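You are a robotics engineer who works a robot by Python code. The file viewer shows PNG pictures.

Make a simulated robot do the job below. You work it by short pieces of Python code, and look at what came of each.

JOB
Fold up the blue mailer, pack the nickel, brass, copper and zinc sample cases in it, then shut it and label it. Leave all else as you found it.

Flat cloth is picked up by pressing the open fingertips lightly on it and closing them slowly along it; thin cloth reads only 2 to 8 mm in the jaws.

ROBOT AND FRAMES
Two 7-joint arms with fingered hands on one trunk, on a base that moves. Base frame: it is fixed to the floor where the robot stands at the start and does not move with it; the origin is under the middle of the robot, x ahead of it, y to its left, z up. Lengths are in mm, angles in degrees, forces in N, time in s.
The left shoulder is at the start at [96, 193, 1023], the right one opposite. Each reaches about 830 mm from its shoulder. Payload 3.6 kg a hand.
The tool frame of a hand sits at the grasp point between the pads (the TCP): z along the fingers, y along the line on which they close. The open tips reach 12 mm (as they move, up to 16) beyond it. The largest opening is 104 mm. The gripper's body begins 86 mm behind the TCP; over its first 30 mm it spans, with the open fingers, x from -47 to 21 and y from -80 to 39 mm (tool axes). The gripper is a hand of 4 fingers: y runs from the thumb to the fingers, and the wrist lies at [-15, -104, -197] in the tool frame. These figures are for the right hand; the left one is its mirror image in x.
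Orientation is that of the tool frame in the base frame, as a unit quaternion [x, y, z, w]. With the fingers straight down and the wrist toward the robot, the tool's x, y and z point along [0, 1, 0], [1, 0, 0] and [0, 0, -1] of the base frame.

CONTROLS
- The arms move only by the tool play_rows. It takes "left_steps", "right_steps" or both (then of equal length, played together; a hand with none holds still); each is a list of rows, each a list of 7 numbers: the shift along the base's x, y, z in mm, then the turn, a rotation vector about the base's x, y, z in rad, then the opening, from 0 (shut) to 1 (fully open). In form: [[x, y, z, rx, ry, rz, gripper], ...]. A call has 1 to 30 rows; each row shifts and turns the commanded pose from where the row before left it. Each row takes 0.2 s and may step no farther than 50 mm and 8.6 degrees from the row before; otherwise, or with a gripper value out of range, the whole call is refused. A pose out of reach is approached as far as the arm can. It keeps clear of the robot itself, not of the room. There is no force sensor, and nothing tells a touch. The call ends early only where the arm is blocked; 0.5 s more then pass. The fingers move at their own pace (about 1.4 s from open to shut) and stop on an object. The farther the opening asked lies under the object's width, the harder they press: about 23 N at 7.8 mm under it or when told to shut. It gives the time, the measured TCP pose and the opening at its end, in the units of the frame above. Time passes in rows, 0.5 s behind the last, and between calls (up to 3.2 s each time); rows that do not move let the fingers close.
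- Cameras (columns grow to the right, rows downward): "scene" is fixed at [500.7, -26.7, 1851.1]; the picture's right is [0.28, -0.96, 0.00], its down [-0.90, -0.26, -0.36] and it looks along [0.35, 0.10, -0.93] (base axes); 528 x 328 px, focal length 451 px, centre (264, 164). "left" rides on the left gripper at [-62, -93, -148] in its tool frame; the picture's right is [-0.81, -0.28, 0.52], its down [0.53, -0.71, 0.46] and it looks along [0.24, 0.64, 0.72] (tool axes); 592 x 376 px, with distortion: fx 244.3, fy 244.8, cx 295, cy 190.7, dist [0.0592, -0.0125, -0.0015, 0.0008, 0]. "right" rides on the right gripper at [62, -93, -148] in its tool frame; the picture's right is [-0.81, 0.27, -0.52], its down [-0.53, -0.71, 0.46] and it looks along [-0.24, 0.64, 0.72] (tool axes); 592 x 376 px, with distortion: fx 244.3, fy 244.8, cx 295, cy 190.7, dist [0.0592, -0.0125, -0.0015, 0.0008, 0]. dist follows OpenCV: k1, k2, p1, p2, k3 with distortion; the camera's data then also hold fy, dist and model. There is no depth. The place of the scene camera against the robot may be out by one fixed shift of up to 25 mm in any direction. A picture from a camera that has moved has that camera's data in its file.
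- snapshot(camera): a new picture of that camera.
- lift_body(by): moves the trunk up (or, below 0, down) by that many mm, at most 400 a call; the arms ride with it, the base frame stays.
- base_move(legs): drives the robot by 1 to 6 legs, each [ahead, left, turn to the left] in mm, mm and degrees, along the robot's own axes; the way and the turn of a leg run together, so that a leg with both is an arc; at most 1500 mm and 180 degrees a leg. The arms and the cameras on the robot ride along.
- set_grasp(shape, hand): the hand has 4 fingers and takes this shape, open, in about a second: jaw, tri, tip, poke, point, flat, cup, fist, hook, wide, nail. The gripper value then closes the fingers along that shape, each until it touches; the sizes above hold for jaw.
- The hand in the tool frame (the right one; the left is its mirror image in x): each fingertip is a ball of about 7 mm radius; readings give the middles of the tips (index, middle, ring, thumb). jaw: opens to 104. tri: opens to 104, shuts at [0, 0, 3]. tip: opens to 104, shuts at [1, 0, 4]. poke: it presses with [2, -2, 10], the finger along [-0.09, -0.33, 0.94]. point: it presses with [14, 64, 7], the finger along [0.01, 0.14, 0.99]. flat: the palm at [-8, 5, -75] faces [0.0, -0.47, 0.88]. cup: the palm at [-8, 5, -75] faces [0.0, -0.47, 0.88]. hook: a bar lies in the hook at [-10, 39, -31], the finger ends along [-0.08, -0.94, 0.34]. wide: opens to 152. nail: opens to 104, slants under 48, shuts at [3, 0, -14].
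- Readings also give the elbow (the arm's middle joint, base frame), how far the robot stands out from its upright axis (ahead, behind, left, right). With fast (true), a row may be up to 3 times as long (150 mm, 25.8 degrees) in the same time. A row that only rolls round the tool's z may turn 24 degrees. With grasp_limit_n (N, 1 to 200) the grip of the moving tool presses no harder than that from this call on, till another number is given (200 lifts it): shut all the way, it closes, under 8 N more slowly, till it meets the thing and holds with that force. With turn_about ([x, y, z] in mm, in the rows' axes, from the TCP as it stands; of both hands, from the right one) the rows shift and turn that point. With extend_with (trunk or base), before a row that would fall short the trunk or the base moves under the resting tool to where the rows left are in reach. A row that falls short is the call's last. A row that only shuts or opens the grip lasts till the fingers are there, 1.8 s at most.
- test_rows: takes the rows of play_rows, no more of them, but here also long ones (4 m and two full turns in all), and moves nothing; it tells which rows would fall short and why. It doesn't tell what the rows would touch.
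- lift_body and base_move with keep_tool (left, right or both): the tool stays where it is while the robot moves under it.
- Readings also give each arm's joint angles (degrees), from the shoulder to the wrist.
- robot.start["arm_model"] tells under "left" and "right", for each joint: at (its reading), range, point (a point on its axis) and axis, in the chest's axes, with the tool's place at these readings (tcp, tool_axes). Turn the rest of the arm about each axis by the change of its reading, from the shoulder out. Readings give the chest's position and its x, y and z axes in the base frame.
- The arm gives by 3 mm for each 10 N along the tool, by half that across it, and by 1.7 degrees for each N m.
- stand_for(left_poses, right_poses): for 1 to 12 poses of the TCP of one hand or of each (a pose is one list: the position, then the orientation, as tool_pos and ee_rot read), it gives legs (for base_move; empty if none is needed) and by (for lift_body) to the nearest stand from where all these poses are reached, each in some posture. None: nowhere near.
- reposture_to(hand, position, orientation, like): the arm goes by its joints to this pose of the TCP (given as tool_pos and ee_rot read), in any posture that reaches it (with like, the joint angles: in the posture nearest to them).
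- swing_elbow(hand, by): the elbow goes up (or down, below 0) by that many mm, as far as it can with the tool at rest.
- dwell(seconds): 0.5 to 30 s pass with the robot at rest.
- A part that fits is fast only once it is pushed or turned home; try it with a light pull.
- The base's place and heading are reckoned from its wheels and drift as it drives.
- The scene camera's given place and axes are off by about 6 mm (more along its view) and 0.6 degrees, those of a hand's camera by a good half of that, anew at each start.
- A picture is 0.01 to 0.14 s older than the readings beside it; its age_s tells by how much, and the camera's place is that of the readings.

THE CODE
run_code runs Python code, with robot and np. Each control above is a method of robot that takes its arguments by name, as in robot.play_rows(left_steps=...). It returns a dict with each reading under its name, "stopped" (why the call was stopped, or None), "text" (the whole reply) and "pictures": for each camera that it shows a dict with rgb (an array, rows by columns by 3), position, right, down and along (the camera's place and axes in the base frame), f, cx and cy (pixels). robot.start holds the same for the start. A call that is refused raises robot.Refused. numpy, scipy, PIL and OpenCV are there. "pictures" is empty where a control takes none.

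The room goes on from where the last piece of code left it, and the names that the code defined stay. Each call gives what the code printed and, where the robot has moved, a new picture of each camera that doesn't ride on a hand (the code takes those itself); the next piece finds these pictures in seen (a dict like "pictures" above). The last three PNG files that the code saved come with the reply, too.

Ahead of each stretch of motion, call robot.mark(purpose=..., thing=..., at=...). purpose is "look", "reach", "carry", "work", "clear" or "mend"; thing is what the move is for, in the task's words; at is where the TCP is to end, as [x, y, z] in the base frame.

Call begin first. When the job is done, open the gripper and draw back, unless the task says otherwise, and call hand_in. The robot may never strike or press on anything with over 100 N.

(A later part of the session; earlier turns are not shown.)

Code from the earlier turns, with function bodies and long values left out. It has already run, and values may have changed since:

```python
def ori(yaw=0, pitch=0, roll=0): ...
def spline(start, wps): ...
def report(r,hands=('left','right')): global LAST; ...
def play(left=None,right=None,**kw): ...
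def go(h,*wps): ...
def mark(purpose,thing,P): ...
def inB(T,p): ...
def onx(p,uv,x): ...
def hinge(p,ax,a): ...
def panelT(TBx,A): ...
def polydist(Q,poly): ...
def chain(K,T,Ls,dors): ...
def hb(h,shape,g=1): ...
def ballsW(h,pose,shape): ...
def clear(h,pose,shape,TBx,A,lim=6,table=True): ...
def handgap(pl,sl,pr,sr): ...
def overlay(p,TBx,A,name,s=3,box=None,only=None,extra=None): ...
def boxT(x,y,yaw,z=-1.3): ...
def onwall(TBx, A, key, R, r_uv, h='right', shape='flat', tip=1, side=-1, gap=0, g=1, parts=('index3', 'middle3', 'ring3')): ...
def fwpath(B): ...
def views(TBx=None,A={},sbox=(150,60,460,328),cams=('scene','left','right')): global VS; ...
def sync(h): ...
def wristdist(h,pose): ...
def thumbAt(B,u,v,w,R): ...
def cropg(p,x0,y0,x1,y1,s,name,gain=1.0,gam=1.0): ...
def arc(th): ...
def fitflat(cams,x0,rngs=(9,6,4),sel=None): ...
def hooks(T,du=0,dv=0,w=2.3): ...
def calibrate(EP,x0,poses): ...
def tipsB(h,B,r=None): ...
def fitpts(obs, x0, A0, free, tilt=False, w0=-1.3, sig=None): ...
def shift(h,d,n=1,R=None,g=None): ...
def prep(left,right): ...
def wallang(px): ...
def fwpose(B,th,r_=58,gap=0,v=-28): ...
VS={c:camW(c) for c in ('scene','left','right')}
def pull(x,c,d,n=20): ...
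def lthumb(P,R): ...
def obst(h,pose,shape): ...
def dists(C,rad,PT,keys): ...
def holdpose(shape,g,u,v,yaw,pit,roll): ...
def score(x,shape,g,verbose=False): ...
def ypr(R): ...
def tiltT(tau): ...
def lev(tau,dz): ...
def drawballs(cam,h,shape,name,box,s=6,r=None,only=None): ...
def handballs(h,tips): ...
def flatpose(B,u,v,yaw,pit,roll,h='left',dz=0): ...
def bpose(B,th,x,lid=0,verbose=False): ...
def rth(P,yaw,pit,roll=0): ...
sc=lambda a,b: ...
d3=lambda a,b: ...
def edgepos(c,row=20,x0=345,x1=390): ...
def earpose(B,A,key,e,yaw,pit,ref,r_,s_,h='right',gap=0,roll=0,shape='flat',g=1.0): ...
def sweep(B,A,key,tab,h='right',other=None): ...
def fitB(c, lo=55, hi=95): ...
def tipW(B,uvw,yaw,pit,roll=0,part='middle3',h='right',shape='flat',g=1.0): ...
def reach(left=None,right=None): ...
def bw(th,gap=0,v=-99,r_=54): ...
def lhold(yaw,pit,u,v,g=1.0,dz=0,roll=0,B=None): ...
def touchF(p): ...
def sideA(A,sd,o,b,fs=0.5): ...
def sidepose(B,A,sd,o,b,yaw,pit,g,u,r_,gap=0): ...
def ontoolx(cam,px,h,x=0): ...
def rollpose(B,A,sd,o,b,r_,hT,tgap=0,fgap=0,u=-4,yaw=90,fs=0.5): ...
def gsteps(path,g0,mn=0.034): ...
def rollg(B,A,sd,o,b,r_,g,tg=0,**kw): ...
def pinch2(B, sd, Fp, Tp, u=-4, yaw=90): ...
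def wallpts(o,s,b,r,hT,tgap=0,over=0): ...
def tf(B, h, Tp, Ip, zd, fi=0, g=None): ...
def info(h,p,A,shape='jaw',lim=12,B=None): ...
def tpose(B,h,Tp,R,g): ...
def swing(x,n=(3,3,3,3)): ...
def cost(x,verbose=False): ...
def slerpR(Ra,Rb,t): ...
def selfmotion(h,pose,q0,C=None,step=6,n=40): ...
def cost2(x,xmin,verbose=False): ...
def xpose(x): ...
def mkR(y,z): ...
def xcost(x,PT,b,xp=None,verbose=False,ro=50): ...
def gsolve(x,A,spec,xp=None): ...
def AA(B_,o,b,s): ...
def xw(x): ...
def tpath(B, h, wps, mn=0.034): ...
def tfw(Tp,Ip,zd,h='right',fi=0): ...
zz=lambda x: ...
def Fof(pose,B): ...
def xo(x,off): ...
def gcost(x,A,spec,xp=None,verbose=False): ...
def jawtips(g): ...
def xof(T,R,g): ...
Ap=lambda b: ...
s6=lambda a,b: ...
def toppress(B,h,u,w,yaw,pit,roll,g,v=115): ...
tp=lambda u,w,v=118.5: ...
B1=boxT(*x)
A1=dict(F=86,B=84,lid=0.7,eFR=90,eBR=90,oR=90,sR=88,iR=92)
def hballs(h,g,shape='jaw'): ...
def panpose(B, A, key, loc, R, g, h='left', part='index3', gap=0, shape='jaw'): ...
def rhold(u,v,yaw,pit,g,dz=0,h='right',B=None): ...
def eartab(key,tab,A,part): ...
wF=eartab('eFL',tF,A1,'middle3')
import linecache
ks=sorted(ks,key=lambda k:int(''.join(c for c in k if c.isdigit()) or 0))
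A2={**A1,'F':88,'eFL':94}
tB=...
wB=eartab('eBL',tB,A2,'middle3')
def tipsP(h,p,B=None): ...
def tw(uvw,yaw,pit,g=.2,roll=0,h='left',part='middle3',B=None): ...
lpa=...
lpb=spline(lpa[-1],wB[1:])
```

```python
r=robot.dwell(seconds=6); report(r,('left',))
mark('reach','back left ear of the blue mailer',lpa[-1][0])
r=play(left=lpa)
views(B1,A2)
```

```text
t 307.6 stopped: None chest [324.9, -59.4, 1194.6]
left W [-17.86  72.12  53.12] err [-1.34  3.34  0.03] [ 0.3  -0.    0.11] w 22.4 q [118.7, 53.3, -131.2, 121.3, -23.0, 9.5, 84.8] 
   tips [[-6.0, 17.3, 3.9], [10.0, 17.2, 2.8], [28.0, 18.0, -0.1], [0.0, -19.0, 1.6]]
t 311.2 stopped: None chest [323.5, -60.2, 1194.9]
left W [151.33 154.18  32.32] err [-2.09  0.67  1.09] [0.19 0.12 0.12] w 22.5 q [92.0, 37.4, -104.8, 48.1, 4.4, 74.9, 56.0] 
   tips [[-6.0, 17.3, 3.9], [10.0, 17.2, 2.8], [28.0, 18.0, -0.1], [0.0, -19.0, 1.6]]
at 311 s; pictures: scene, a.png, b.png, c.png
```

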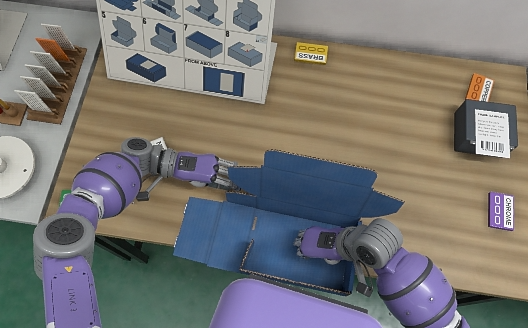

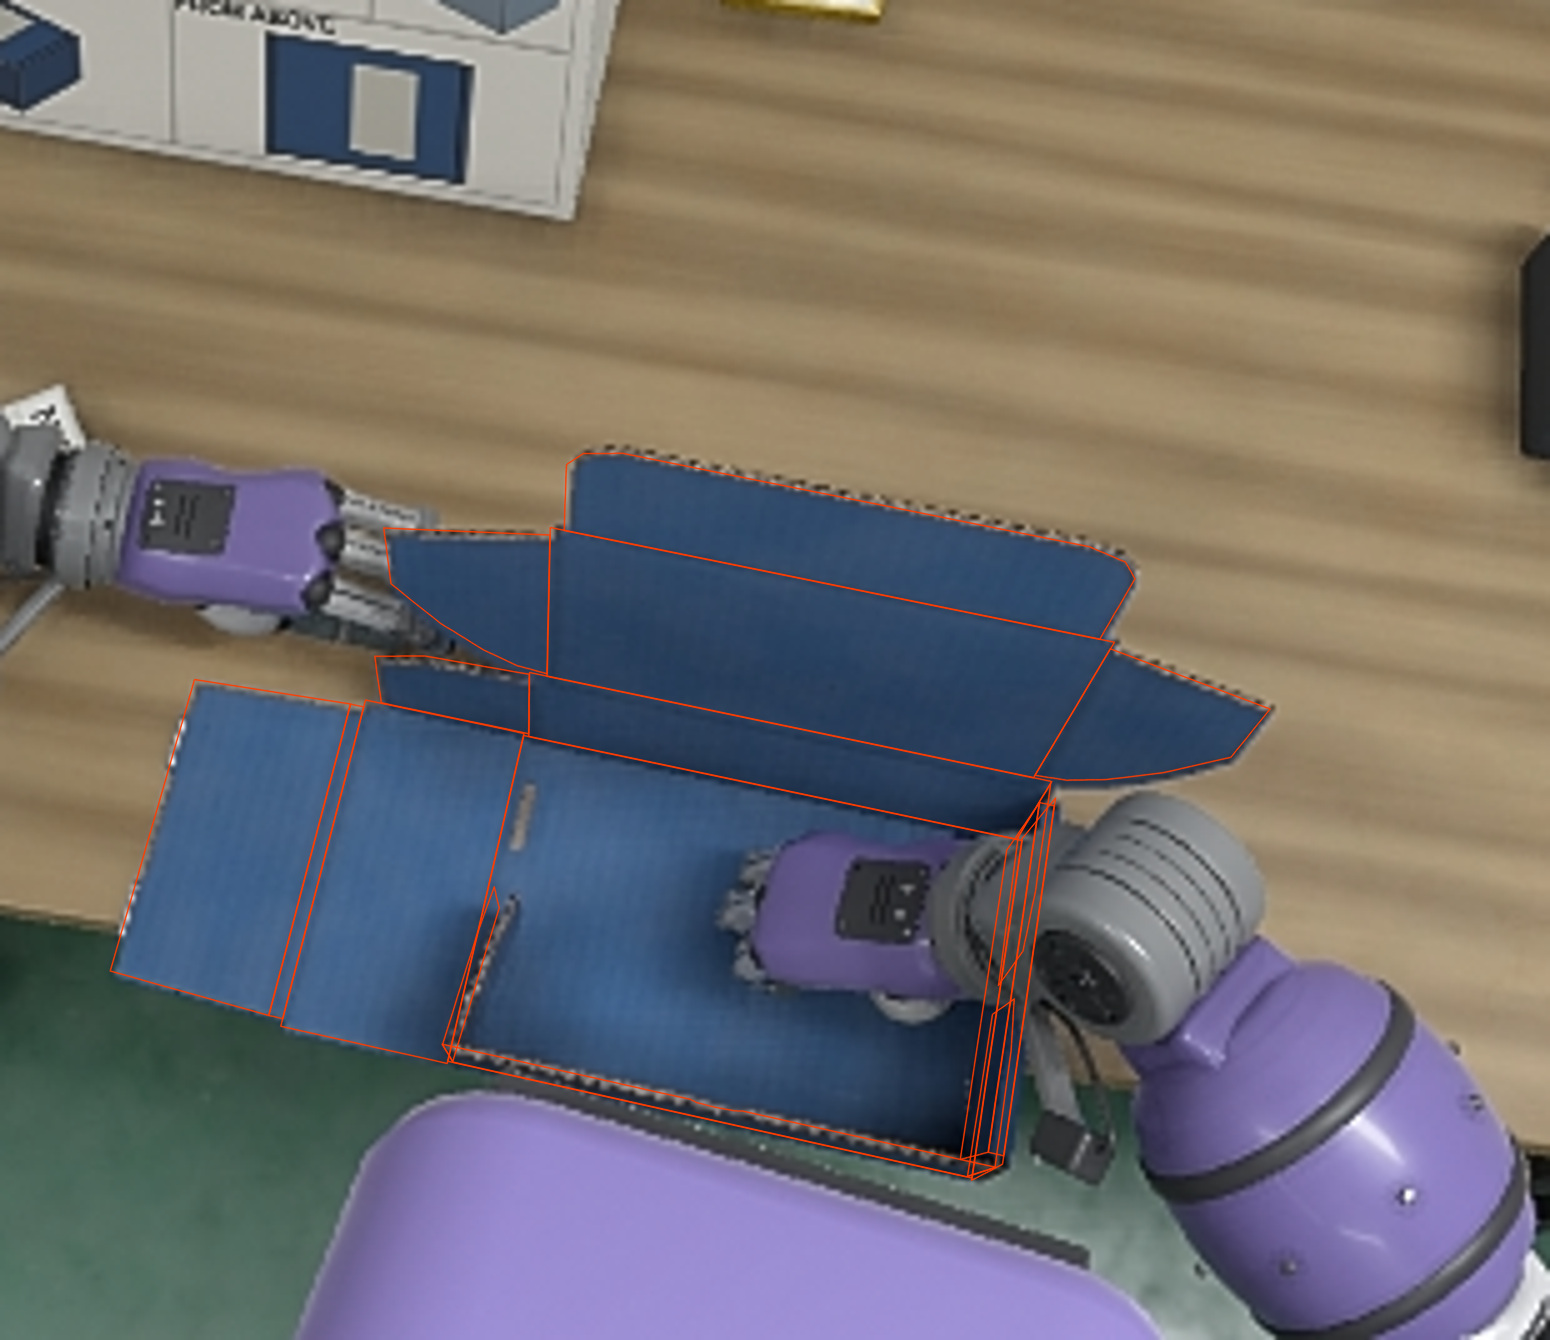

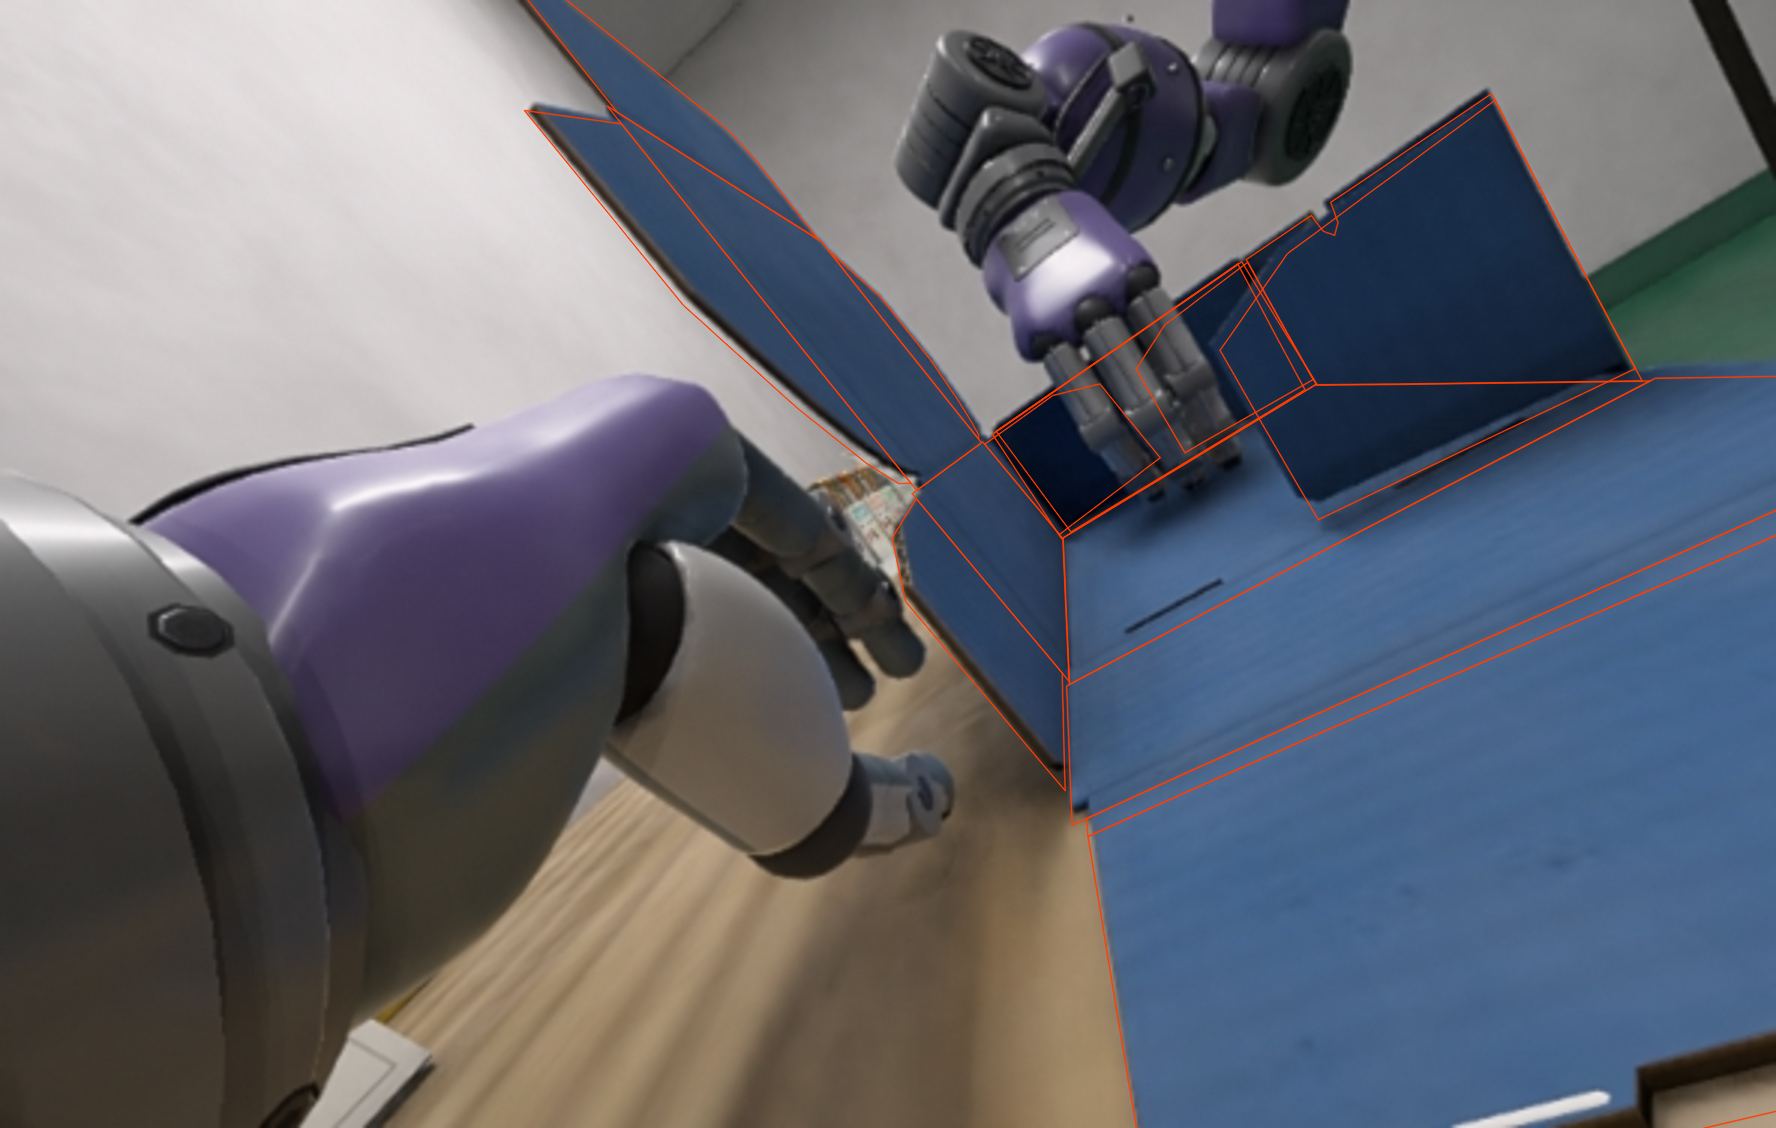

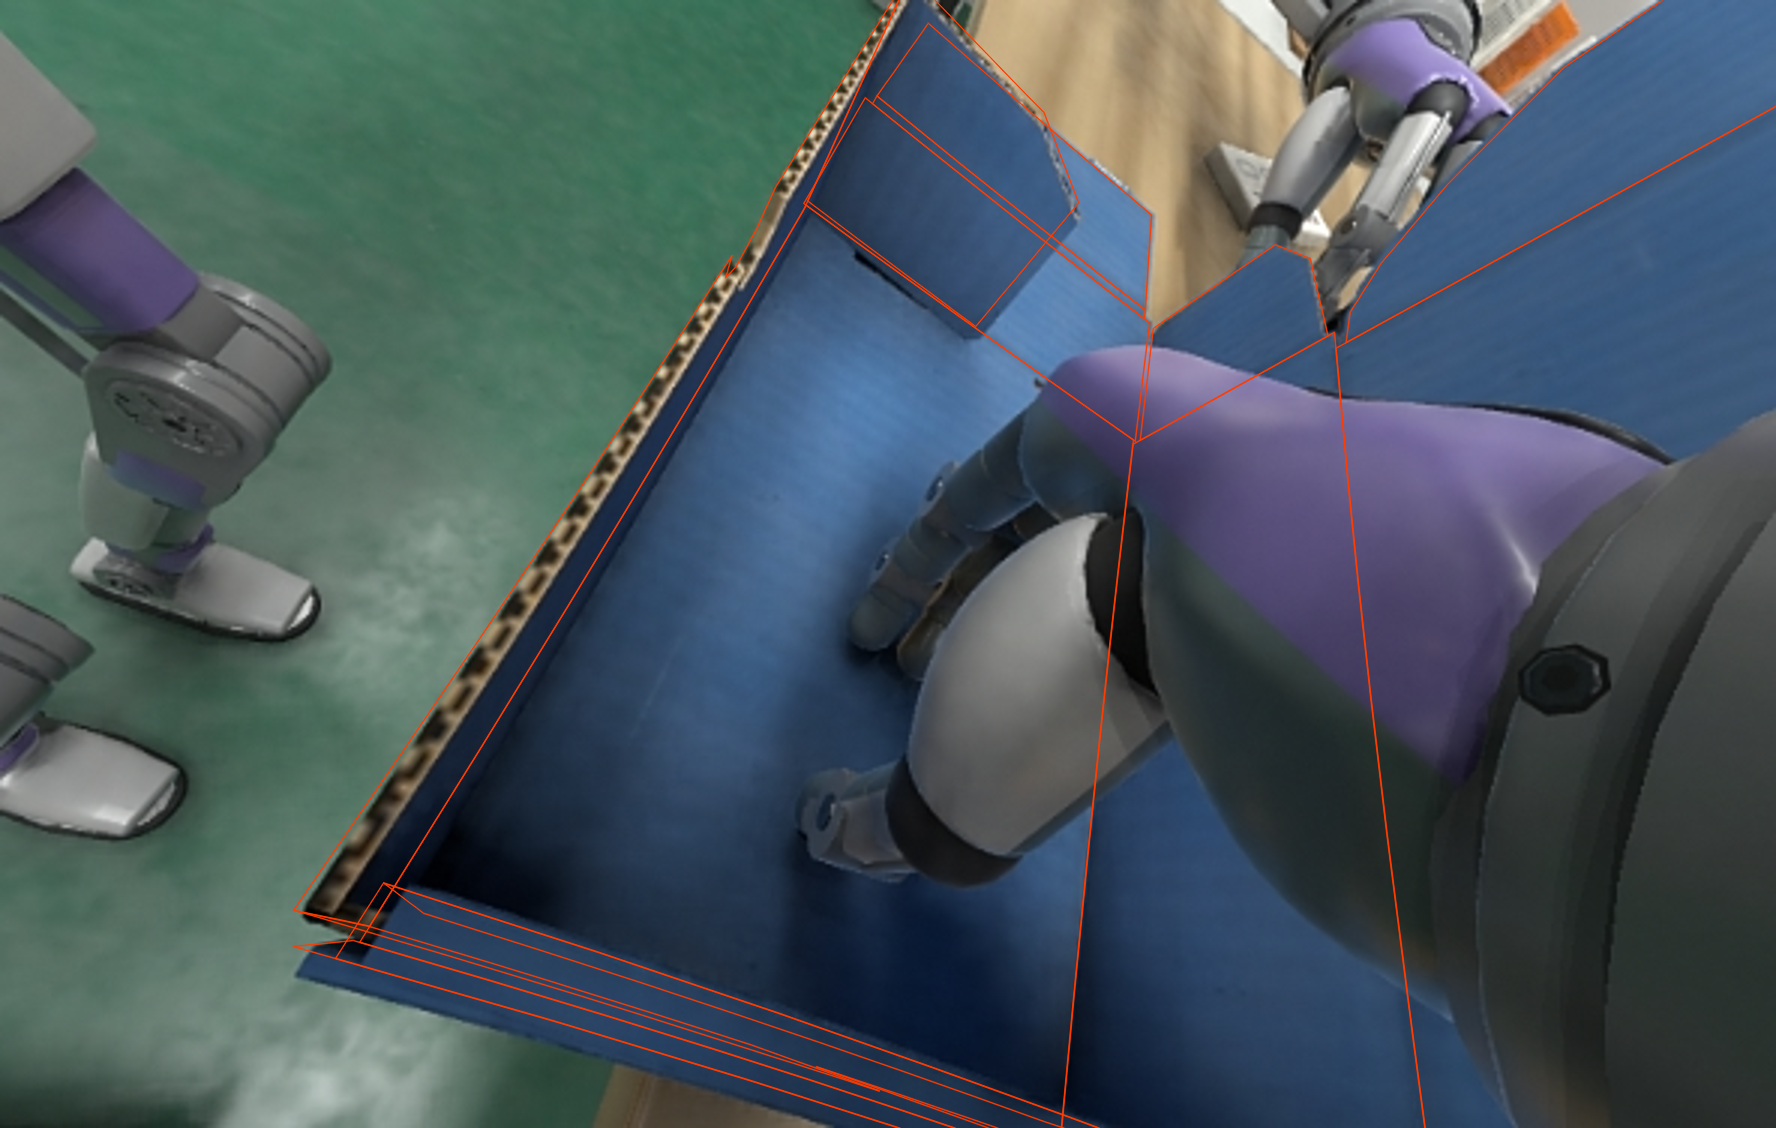

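```python
A2['eFL']=97
tB=[(0,-86,44,0,.2,46,48,8,0),(35,-88,38,0,.2,46,52,0,3),(80,-88,30,0,.2,46,55,0,3),(125,-84,24,0,.2,46,56,0,3),(159,-81,21,0,.2,46,57,0,3)]
wB=eartab('eBL',tB,A2,'middle3')
lpb=go('left',*wB[1:])
print([ (k,clear('left',p,'jaw',B1,{**A2,'eBL':120},lim=5).keys()-{'eBL'}) for k,p in enumerate(lpb)])
t=reach(left=lpb); print(t)
if t.startswith('every'):
    mark('work','blue mailer: fold the back left ear in',lpb[-1][0])
    r=play(left=lpb)
    views(B1,{**A2,'eBL':159}); print('B',fitB(VS['scene'],55,99))
```

```text
0 (np.str_('index2'), 146, 168) P[153. 154.  31.] g0.20 wr[166. 365. 101.] wd575 {eBL: (7.7, index2, out)} {} 162.9
35 (np.str_('index2'), 140, 178) P[108. 167.  38.] g0.20 wr[128. 370. 129.] wd530 {eBL: (0.0, index2, out)} {} 157.1
80 (np.str_('middle2'), 141, 172) P[ 64. 140.  45.] g0.20 wr[ 83. 328. 163.] wd466 {eBL: (0.0, middle2, out)} {} 117.8
125 (np.str_('ring2'), 145, 164) P[ 52. 100.  47.] g0.20 wr[ 59. 276. 185.] wd425 {eFL: (8.4, index3, in), eBL: (-0.0, ring2, out)} {} 76.8
159 (np.str_('ring2'), 145, 174) P[64. 68. 47.] g0.20 wr[ 62. 236. 193.] wd420 {eBL: (-0.0, ring2, out)} {} 48.2
[(0, set()), (1, set()), (2, set()), (3, set()), (4, set()), (5, set()), (6, set()), (7, set()), (8, set()), (9, set()), (10, set()), (11, set())]
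every row is in reach
t 314.1 stopped: None chest [323.6, -60.3, 1195.3]
left W [62.74 68.78 46.62] err [-1.02  0.77 -0.03] [0.35 0.09 0.28] w 22.2 q [114.5, 46.9, -123.8, 103.6, -13.3, 20.2, 79.0] 
   tips [[-6.1, 16.8, 3.5], [11.4, 18.5, 4.7], [26.5, 17.6, -0.5], [0.0, -19.0, 1.6]]
B 84.25
at 314 s; pictures: scene, a.png, b.png, c.png
```

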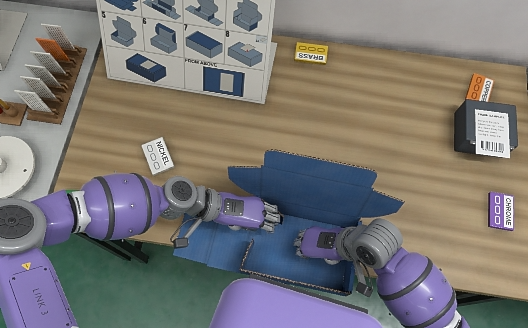

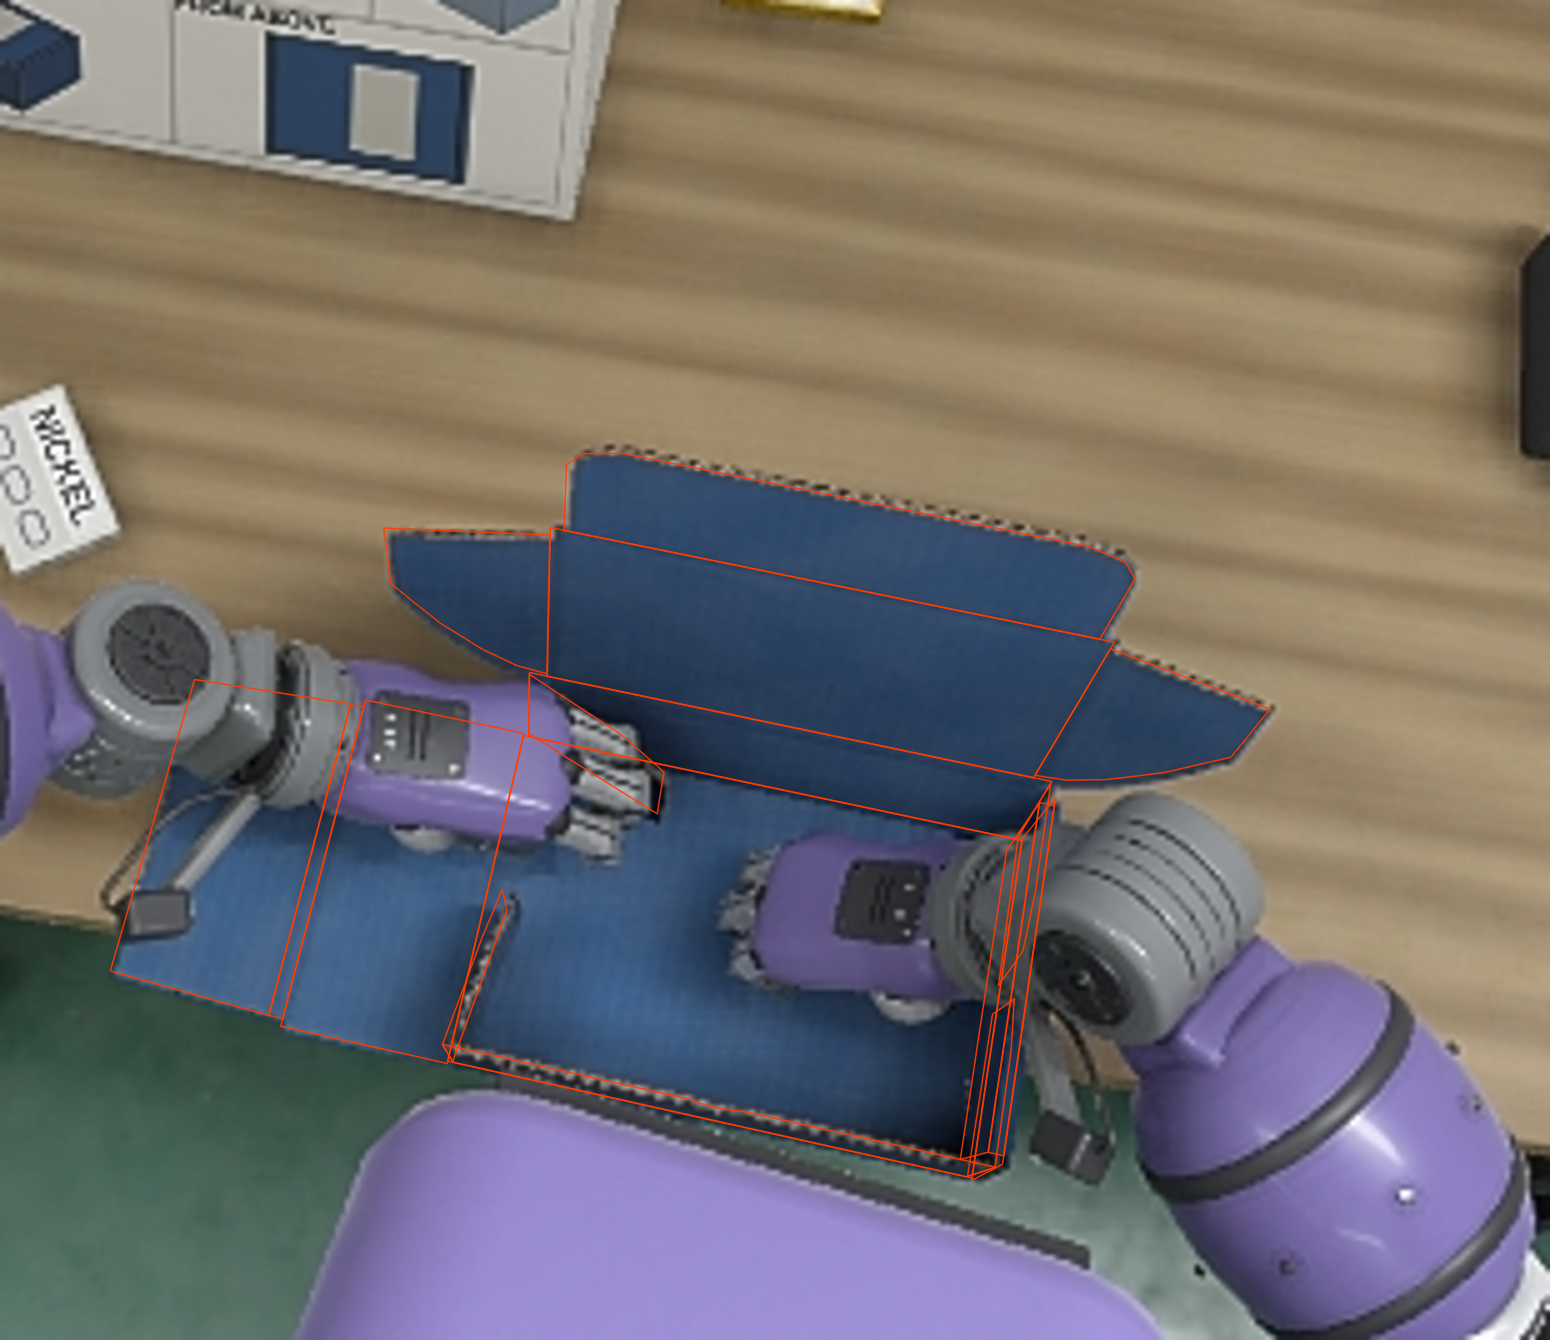

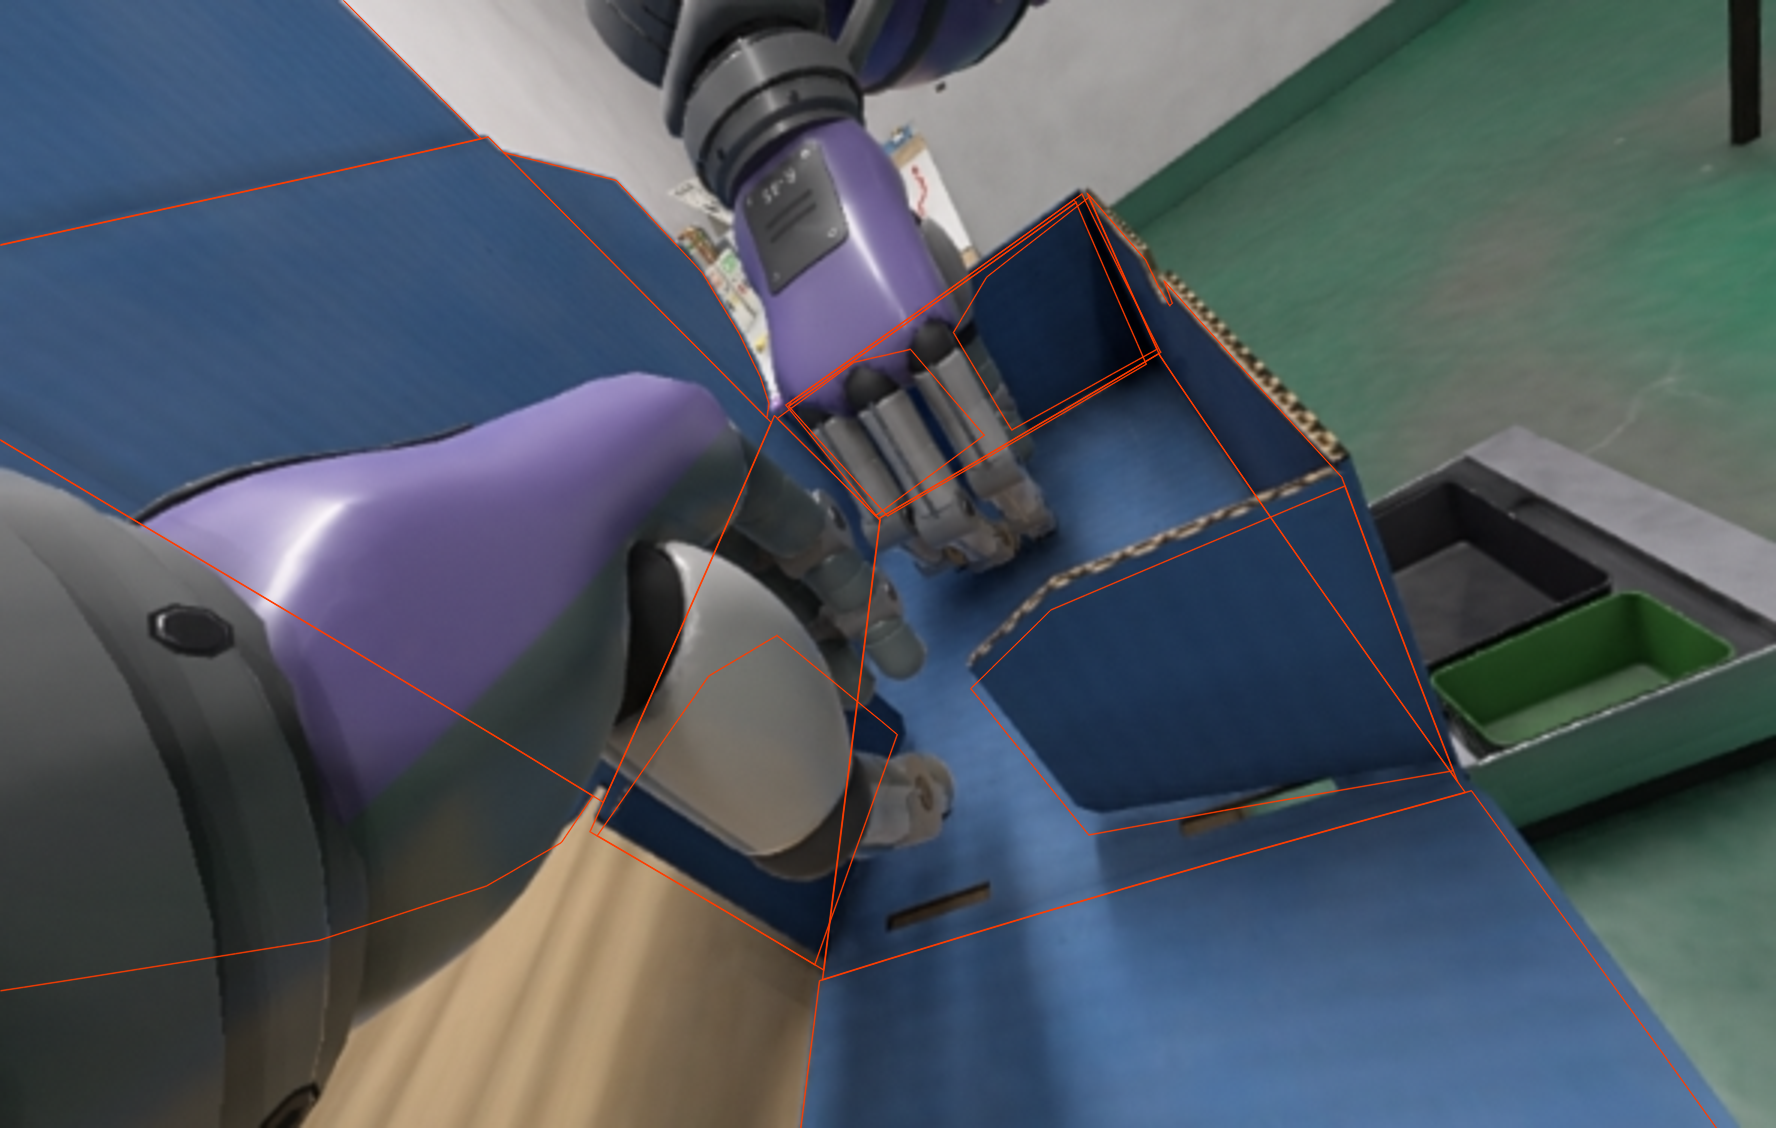

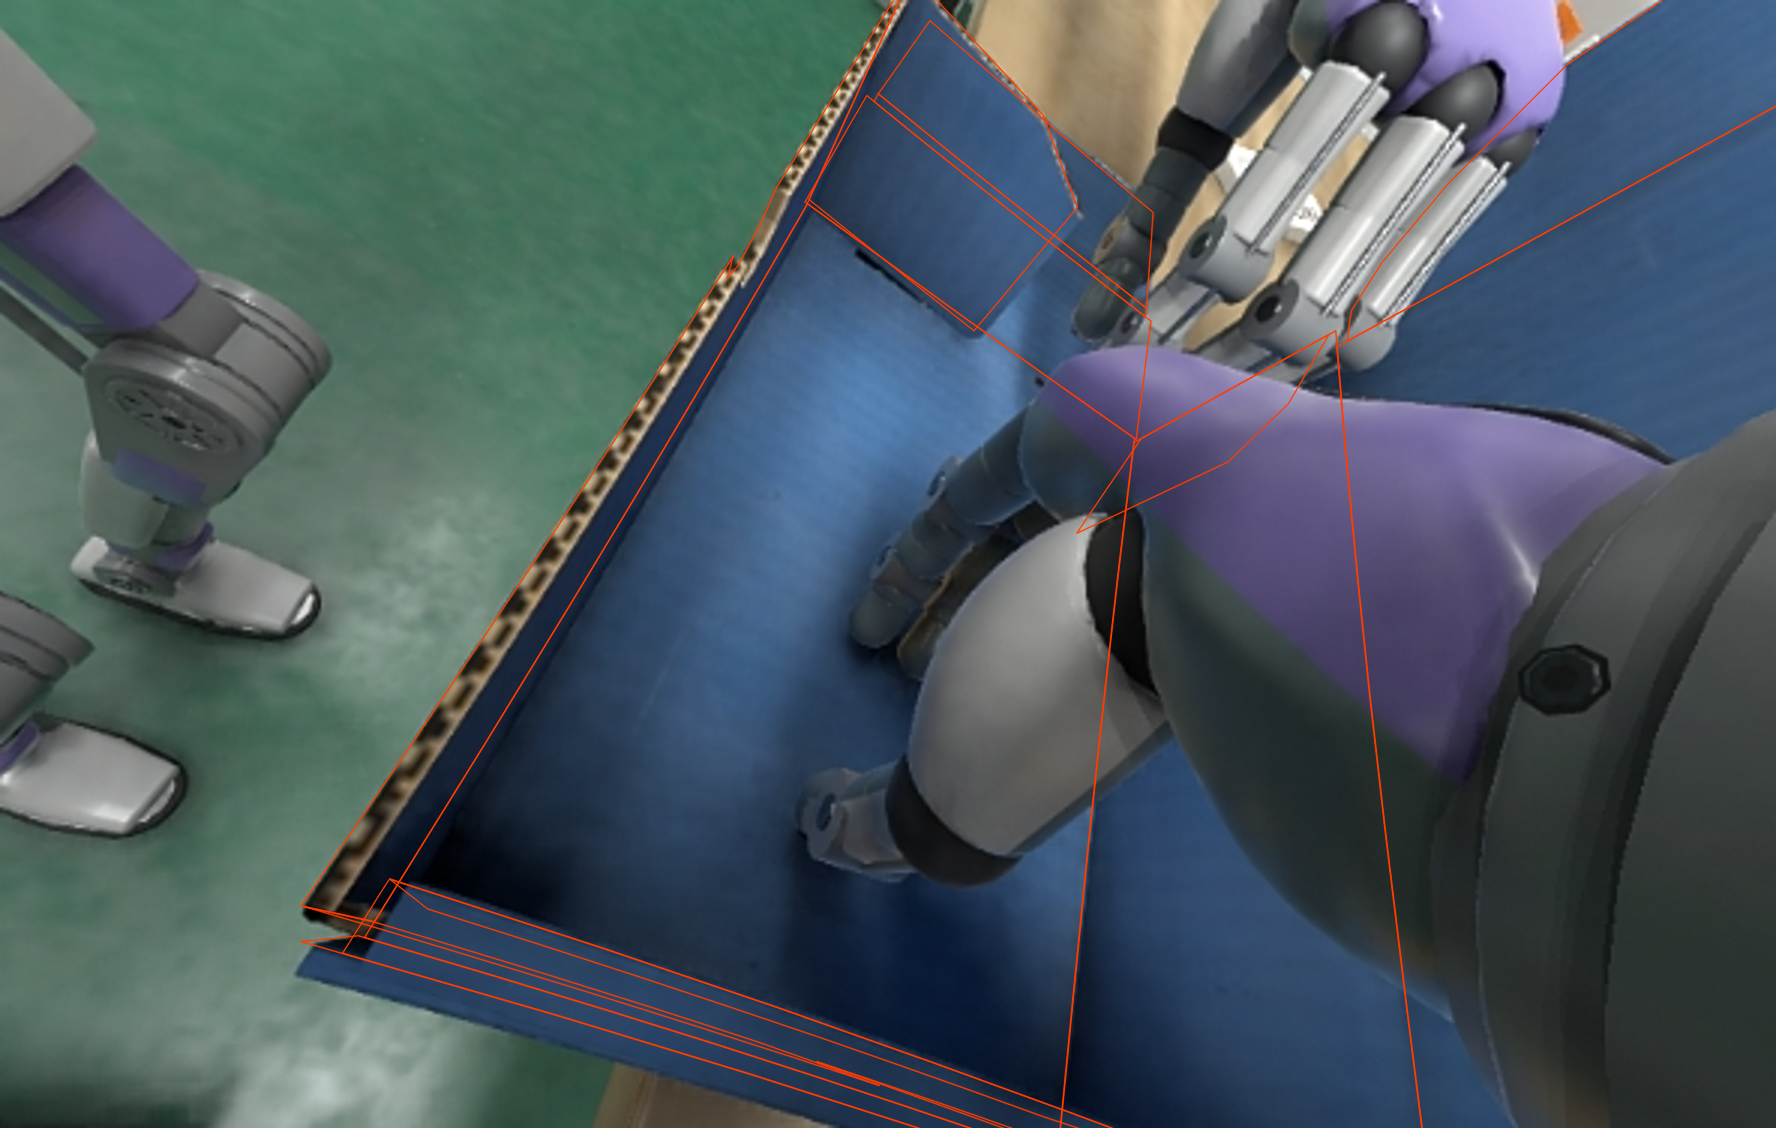

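```python
A2.update(eFL=99,eBL=92)
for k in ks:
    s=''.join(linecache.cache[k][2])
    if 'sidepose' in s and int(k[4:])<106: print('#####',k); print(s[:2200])
for row in [(0,60,57,.3,-60,56,6),(14,60,57,.3,-60,55,0),(32,63,57,.3,-56,55,0),(52,74,57,.36,-32,57,0),(72,84,58,.5,-8,59,0),(87,88,58,.62,4,60,0)]:
    o,yaw,pit,g,u,r_,gap=row
    p,i,Ao=sidepose(B1,A2,'L',o,0,yaw,pit,g,u,r_,gap); print(o,i,info('left',p,Ao,lim=8),tipsP('left',p).round(0).tolist())
```

```text
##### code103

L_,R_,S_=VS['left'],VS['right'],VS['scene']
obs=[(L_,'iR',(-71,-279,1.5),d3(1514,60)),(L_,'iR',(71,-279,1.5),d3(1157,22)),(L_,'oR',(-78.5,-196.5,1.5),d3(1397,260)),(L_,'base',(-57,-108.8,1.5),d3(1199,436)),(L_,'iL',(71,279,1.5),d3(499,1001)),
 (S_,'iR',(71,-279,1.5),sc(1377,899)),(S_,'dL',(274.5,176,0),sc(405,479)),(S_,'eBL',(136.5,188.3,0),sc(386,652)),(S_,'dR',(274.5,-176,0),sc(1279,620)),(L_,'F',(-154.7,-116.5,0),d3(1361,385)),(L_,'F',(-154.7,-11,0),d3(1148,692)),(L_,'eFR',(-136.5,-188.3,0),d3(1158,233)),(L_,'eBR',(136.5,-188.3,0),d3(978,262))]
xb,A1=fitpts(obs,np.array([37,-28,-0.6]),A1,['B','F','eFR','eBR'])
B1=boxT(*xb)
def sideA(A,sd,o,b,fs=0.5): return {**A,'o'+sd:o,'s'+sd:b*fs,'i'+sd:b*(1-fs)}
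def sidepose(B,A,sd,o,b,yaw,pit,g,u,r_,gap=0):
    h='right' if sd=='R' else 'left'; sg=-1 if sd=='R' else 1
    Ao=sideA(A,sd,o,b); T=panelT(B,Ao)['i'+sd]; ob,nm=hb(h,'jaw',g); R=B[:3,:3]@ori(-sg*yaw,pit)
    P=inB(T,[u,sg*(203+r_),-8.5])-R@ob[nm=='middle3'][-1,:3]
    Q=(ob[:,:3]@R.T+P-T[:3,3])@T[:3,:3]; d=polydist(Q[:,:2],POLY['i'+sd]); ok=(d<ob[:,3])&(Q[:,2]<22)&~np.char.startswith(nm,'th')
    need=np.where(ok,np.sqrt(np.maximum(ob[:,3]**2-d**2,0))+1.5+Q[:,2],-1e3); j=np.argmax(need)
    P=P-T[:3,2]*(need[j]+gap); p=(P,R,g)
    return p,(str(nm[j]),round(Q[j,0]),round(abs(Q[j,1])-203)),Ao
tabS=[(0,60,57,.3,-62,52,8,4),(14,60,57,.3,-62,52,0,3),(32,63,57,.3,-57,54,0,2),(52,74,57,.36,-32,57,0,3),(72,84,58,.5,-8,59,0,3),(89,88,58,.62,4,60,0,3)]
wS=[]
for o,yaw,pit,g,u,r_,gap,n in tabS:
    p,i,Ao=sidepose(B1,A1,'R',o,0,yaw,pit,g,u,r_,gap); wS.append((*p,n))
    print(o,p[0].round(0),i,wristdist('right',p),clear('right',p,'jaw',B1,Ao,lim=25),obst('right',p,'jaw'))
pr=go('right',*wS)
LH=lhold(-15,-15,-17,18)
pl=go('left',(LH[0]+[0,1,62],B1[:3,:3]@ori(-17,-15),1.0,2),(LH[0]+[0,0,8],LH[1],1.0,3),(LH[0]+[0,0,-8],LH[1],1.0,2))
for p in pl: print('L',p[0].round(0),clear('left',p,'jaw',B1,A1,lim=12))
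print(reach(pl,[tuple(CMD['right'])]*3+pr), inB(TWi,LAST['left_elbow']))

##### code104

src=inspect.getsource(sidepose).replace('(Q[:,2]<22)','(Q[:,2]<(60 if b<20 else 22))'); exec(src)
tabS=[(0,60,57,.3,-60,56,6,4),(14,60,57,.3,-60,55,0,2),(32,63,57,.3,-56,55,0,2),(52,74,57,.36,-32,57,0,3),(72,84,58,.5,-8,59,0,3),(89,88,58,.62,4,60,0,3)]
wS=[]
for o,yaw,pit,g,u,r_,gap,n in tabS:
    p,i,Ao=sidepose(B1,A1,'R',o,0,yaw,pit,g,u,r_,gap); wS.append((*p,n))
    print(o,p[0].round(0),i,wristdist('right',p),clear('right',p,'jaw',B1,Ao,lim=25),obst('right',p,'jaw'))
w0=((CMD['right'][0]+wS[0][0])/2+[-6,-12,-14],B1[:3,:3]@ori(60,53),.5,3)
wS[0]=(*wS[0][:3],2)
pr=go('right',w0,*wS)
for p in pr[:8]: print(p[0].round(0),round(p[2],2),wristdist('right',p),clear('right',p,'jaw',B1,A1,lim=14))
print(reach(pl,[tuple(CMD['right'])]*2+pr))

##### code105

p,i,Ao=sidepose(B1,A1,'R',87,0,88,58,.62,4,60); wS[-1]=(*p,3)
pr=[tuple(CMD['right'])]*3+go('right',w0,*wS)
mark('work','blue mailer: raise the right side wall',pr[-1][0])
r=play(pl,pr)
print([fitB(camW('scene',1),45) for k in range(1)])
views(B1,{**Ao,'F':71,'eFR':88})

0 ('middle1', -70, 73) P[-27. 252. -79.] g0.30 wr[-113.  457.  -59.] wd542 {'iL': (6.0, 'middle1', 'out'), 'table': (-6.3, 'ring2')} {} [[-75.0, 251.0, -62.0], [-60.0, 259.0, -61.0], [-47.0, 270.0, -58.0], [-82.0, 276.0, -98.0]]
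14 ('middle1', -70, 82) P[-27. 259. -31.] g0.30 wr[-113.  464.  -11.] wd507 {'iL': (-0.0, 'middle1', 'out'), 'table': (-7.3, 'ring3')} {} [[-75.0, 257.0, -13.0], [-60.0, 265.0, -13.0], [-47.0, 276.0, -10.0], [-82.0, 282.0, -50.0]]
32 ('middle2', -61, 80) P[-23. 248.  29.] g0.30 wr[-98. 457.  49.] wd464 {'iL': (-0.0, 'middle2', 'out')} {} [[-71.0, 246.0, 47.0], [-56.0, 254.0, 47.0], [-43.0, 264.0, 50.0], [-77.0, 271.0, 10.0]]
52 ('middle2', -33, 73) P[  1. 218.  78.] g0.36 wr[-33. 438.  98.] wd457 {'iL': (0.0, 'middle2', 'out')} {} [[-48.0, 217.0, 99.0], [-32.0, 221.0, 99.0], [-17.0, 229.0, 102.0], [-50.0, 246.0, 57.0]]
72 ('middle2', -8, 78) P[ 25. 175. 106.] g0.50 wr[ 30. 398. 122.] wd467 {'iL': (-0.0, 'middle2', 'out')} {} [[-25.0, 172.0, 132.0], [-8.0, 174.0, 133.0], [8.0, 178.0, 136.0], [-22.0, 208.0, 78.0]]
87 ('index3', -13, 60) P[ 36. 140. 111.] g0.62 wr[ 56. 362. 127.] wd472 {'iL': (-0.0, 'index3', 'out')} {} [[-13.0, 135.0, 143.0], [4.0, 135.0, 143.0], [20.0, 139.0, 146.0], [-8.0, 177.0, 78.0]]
at 314 s; pictures: none, as the robot has not moved
```

```python
def underpose(o,yaw,pit,roll,g,v,Xmax=-5,gap=0):
    Ao=sideA(A2,'L',o,0); PT=panelT(B1,Ao); T=PT['oL']; C,rad,nm=hballs('left',g); R=B1[:3,:3]@ori(yaw,pit,roll)
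    P=inB(T,[-60,v,-8.5])-R@C[nm=='middle3'][-1]
    P[0]+=Xmax-((C@R.T+P)[:,0]+rad).max(); jx=np.argmax((C@R.T+P)[:,0]+rad)
    poly=[(-78.5,119),(78.5,119),(78.5,196.5),(75,203),(71,279),(-71,279),(-75,203),(-78.5,196.5)]
    Q=(C@R.T+P-T[:3,3])@T[:3,:3]; d=polydist(Q[:,:2],poly); ok=(d<rad)
    if not ok.any(): return None
    need=np.where(ok,np.sqrt(np.maximum(rad**2-d**2,0))+1.5+Q[:,2],-1e3); j=np.argmax(need)
    P=P-T[:3,2]*(need[j]+gap)
    return (P,R,g),(str(nm[j]),round(Q[j,0]),round(Q[j,1]),round(d[j],1),str(nm[jx]))
for yaw in (-50,-65,-75,-82):
  for pit in (57,70):
    for roll in (0,12,-12):
      for v in (190,):
        p,i=underpose(0,yaw,pit,roll,.3,v); print(yaw,pit,roll,v,i,p[0].round(0),wristdist('left',p))
```

```text
-50 57 0 190 ('ring1', -72, 220, np.float64(0.0), 'ring3') [-41. 180. -73.] 486
-50 57 12 190 ('ring1', -78, 214, np.float64(3.7), 'ring3') [-38. 183. -77.] 487
-50 57 -12 190 ('middle1', -78, 210, np.float64(3.3), 'ring2') [-47. 179. -69.] 485
-50 70 0 190 ('ring1', -77, 227, np.float64(3.4), 'ring3') [-39. 177. -69.] 528
-50 70 12 190 ('ring1', -83, 222, np.float64(8.7), 'ring3') [-34. 180. -69.] 529
-50 70 -12 190 ('middle1', -82, 217, np.float64(7.6), 'ring2') [-42. 175. -64.] 521
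-65 57 0 190 ('ring1', -73, 236, np.float64(0.0), 'ring2') [-42. 185. -74.] 515
-65 57 12 190 ('ring1', -74, 216, np.float64(0.0), 'ring3') [-38. 186. -78.] 516
-65 57 -12 190 ('middle1', -76, 211, np.float64(1.8), 'ring1') [-49. 184. -70.] 513
-65 70 0 190 ('ring1', -70, 228, np.float64(0.0), 'ring3') [-40. 181. -70.] 554
-65 70 12 190 ('ring1', -76, 225, np.float64(2.6), 'ring3') [-35. 183. -74.] 559
-65 70 -12 190 ('middle1', -79, 219, np.float64(4.9), 'ring2') [-46. 180. -66.] 547
-75 57 0 190 ('palm', -76, 275, np.float64(5.1), 'ring2') [-42. 188. -75.] 536
-75 57 12 190 ('ring1', -75, 241, np.float64(2.4), 'ring3') [-37. 188. -79.] 537
-75 57 -12 190 ('middle1', -78, 210, np.float64(3.5), 'ring1') [-53. 187. -69.] 530
-75 70 0 190 ('ring1', -65, 227, np.float64(0.0), 'ring3') [-40. 183. -70.] 572
-75 70 12 190 ('ring1', -72, 225, np.float64(0.0), 'ring3') [-35. 184. -74.] 578
-75 70 -12 190 ('middle1', -78, 219, np.float64(4.3), 'ring1') [-50. 183. -67.] 564
-82 57 0 190 ('ring1', -75, 251, np.float64(2.9), 'wrist') [-54. 189. -74.] 543
-82 57 12 190 ('ring1', -82, 215, np.float64(7.6), 'wrist') [-50. 189. -75.] 541
-82 57 -12 190 ('palm', -72, 275, np.float64(0.8), 'wrist') [-58. 189. -69.] 541
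-82 70 0 190 ('ring1', -75, 225, np.float64(1.2), 'wrist') [-54. 185. -70.] 579
-82 70 12 190 ('ring3', -85, 195, np.float64(6.3), 'wrist') [-60. 185. -39.] 551
-82 70 -12 190 ('middle1', -79, 219, np.float64(5.2), 'ring1') [-53. 185. -66.] 575
at 314 s; pictures: none, as the robot has not moved
```

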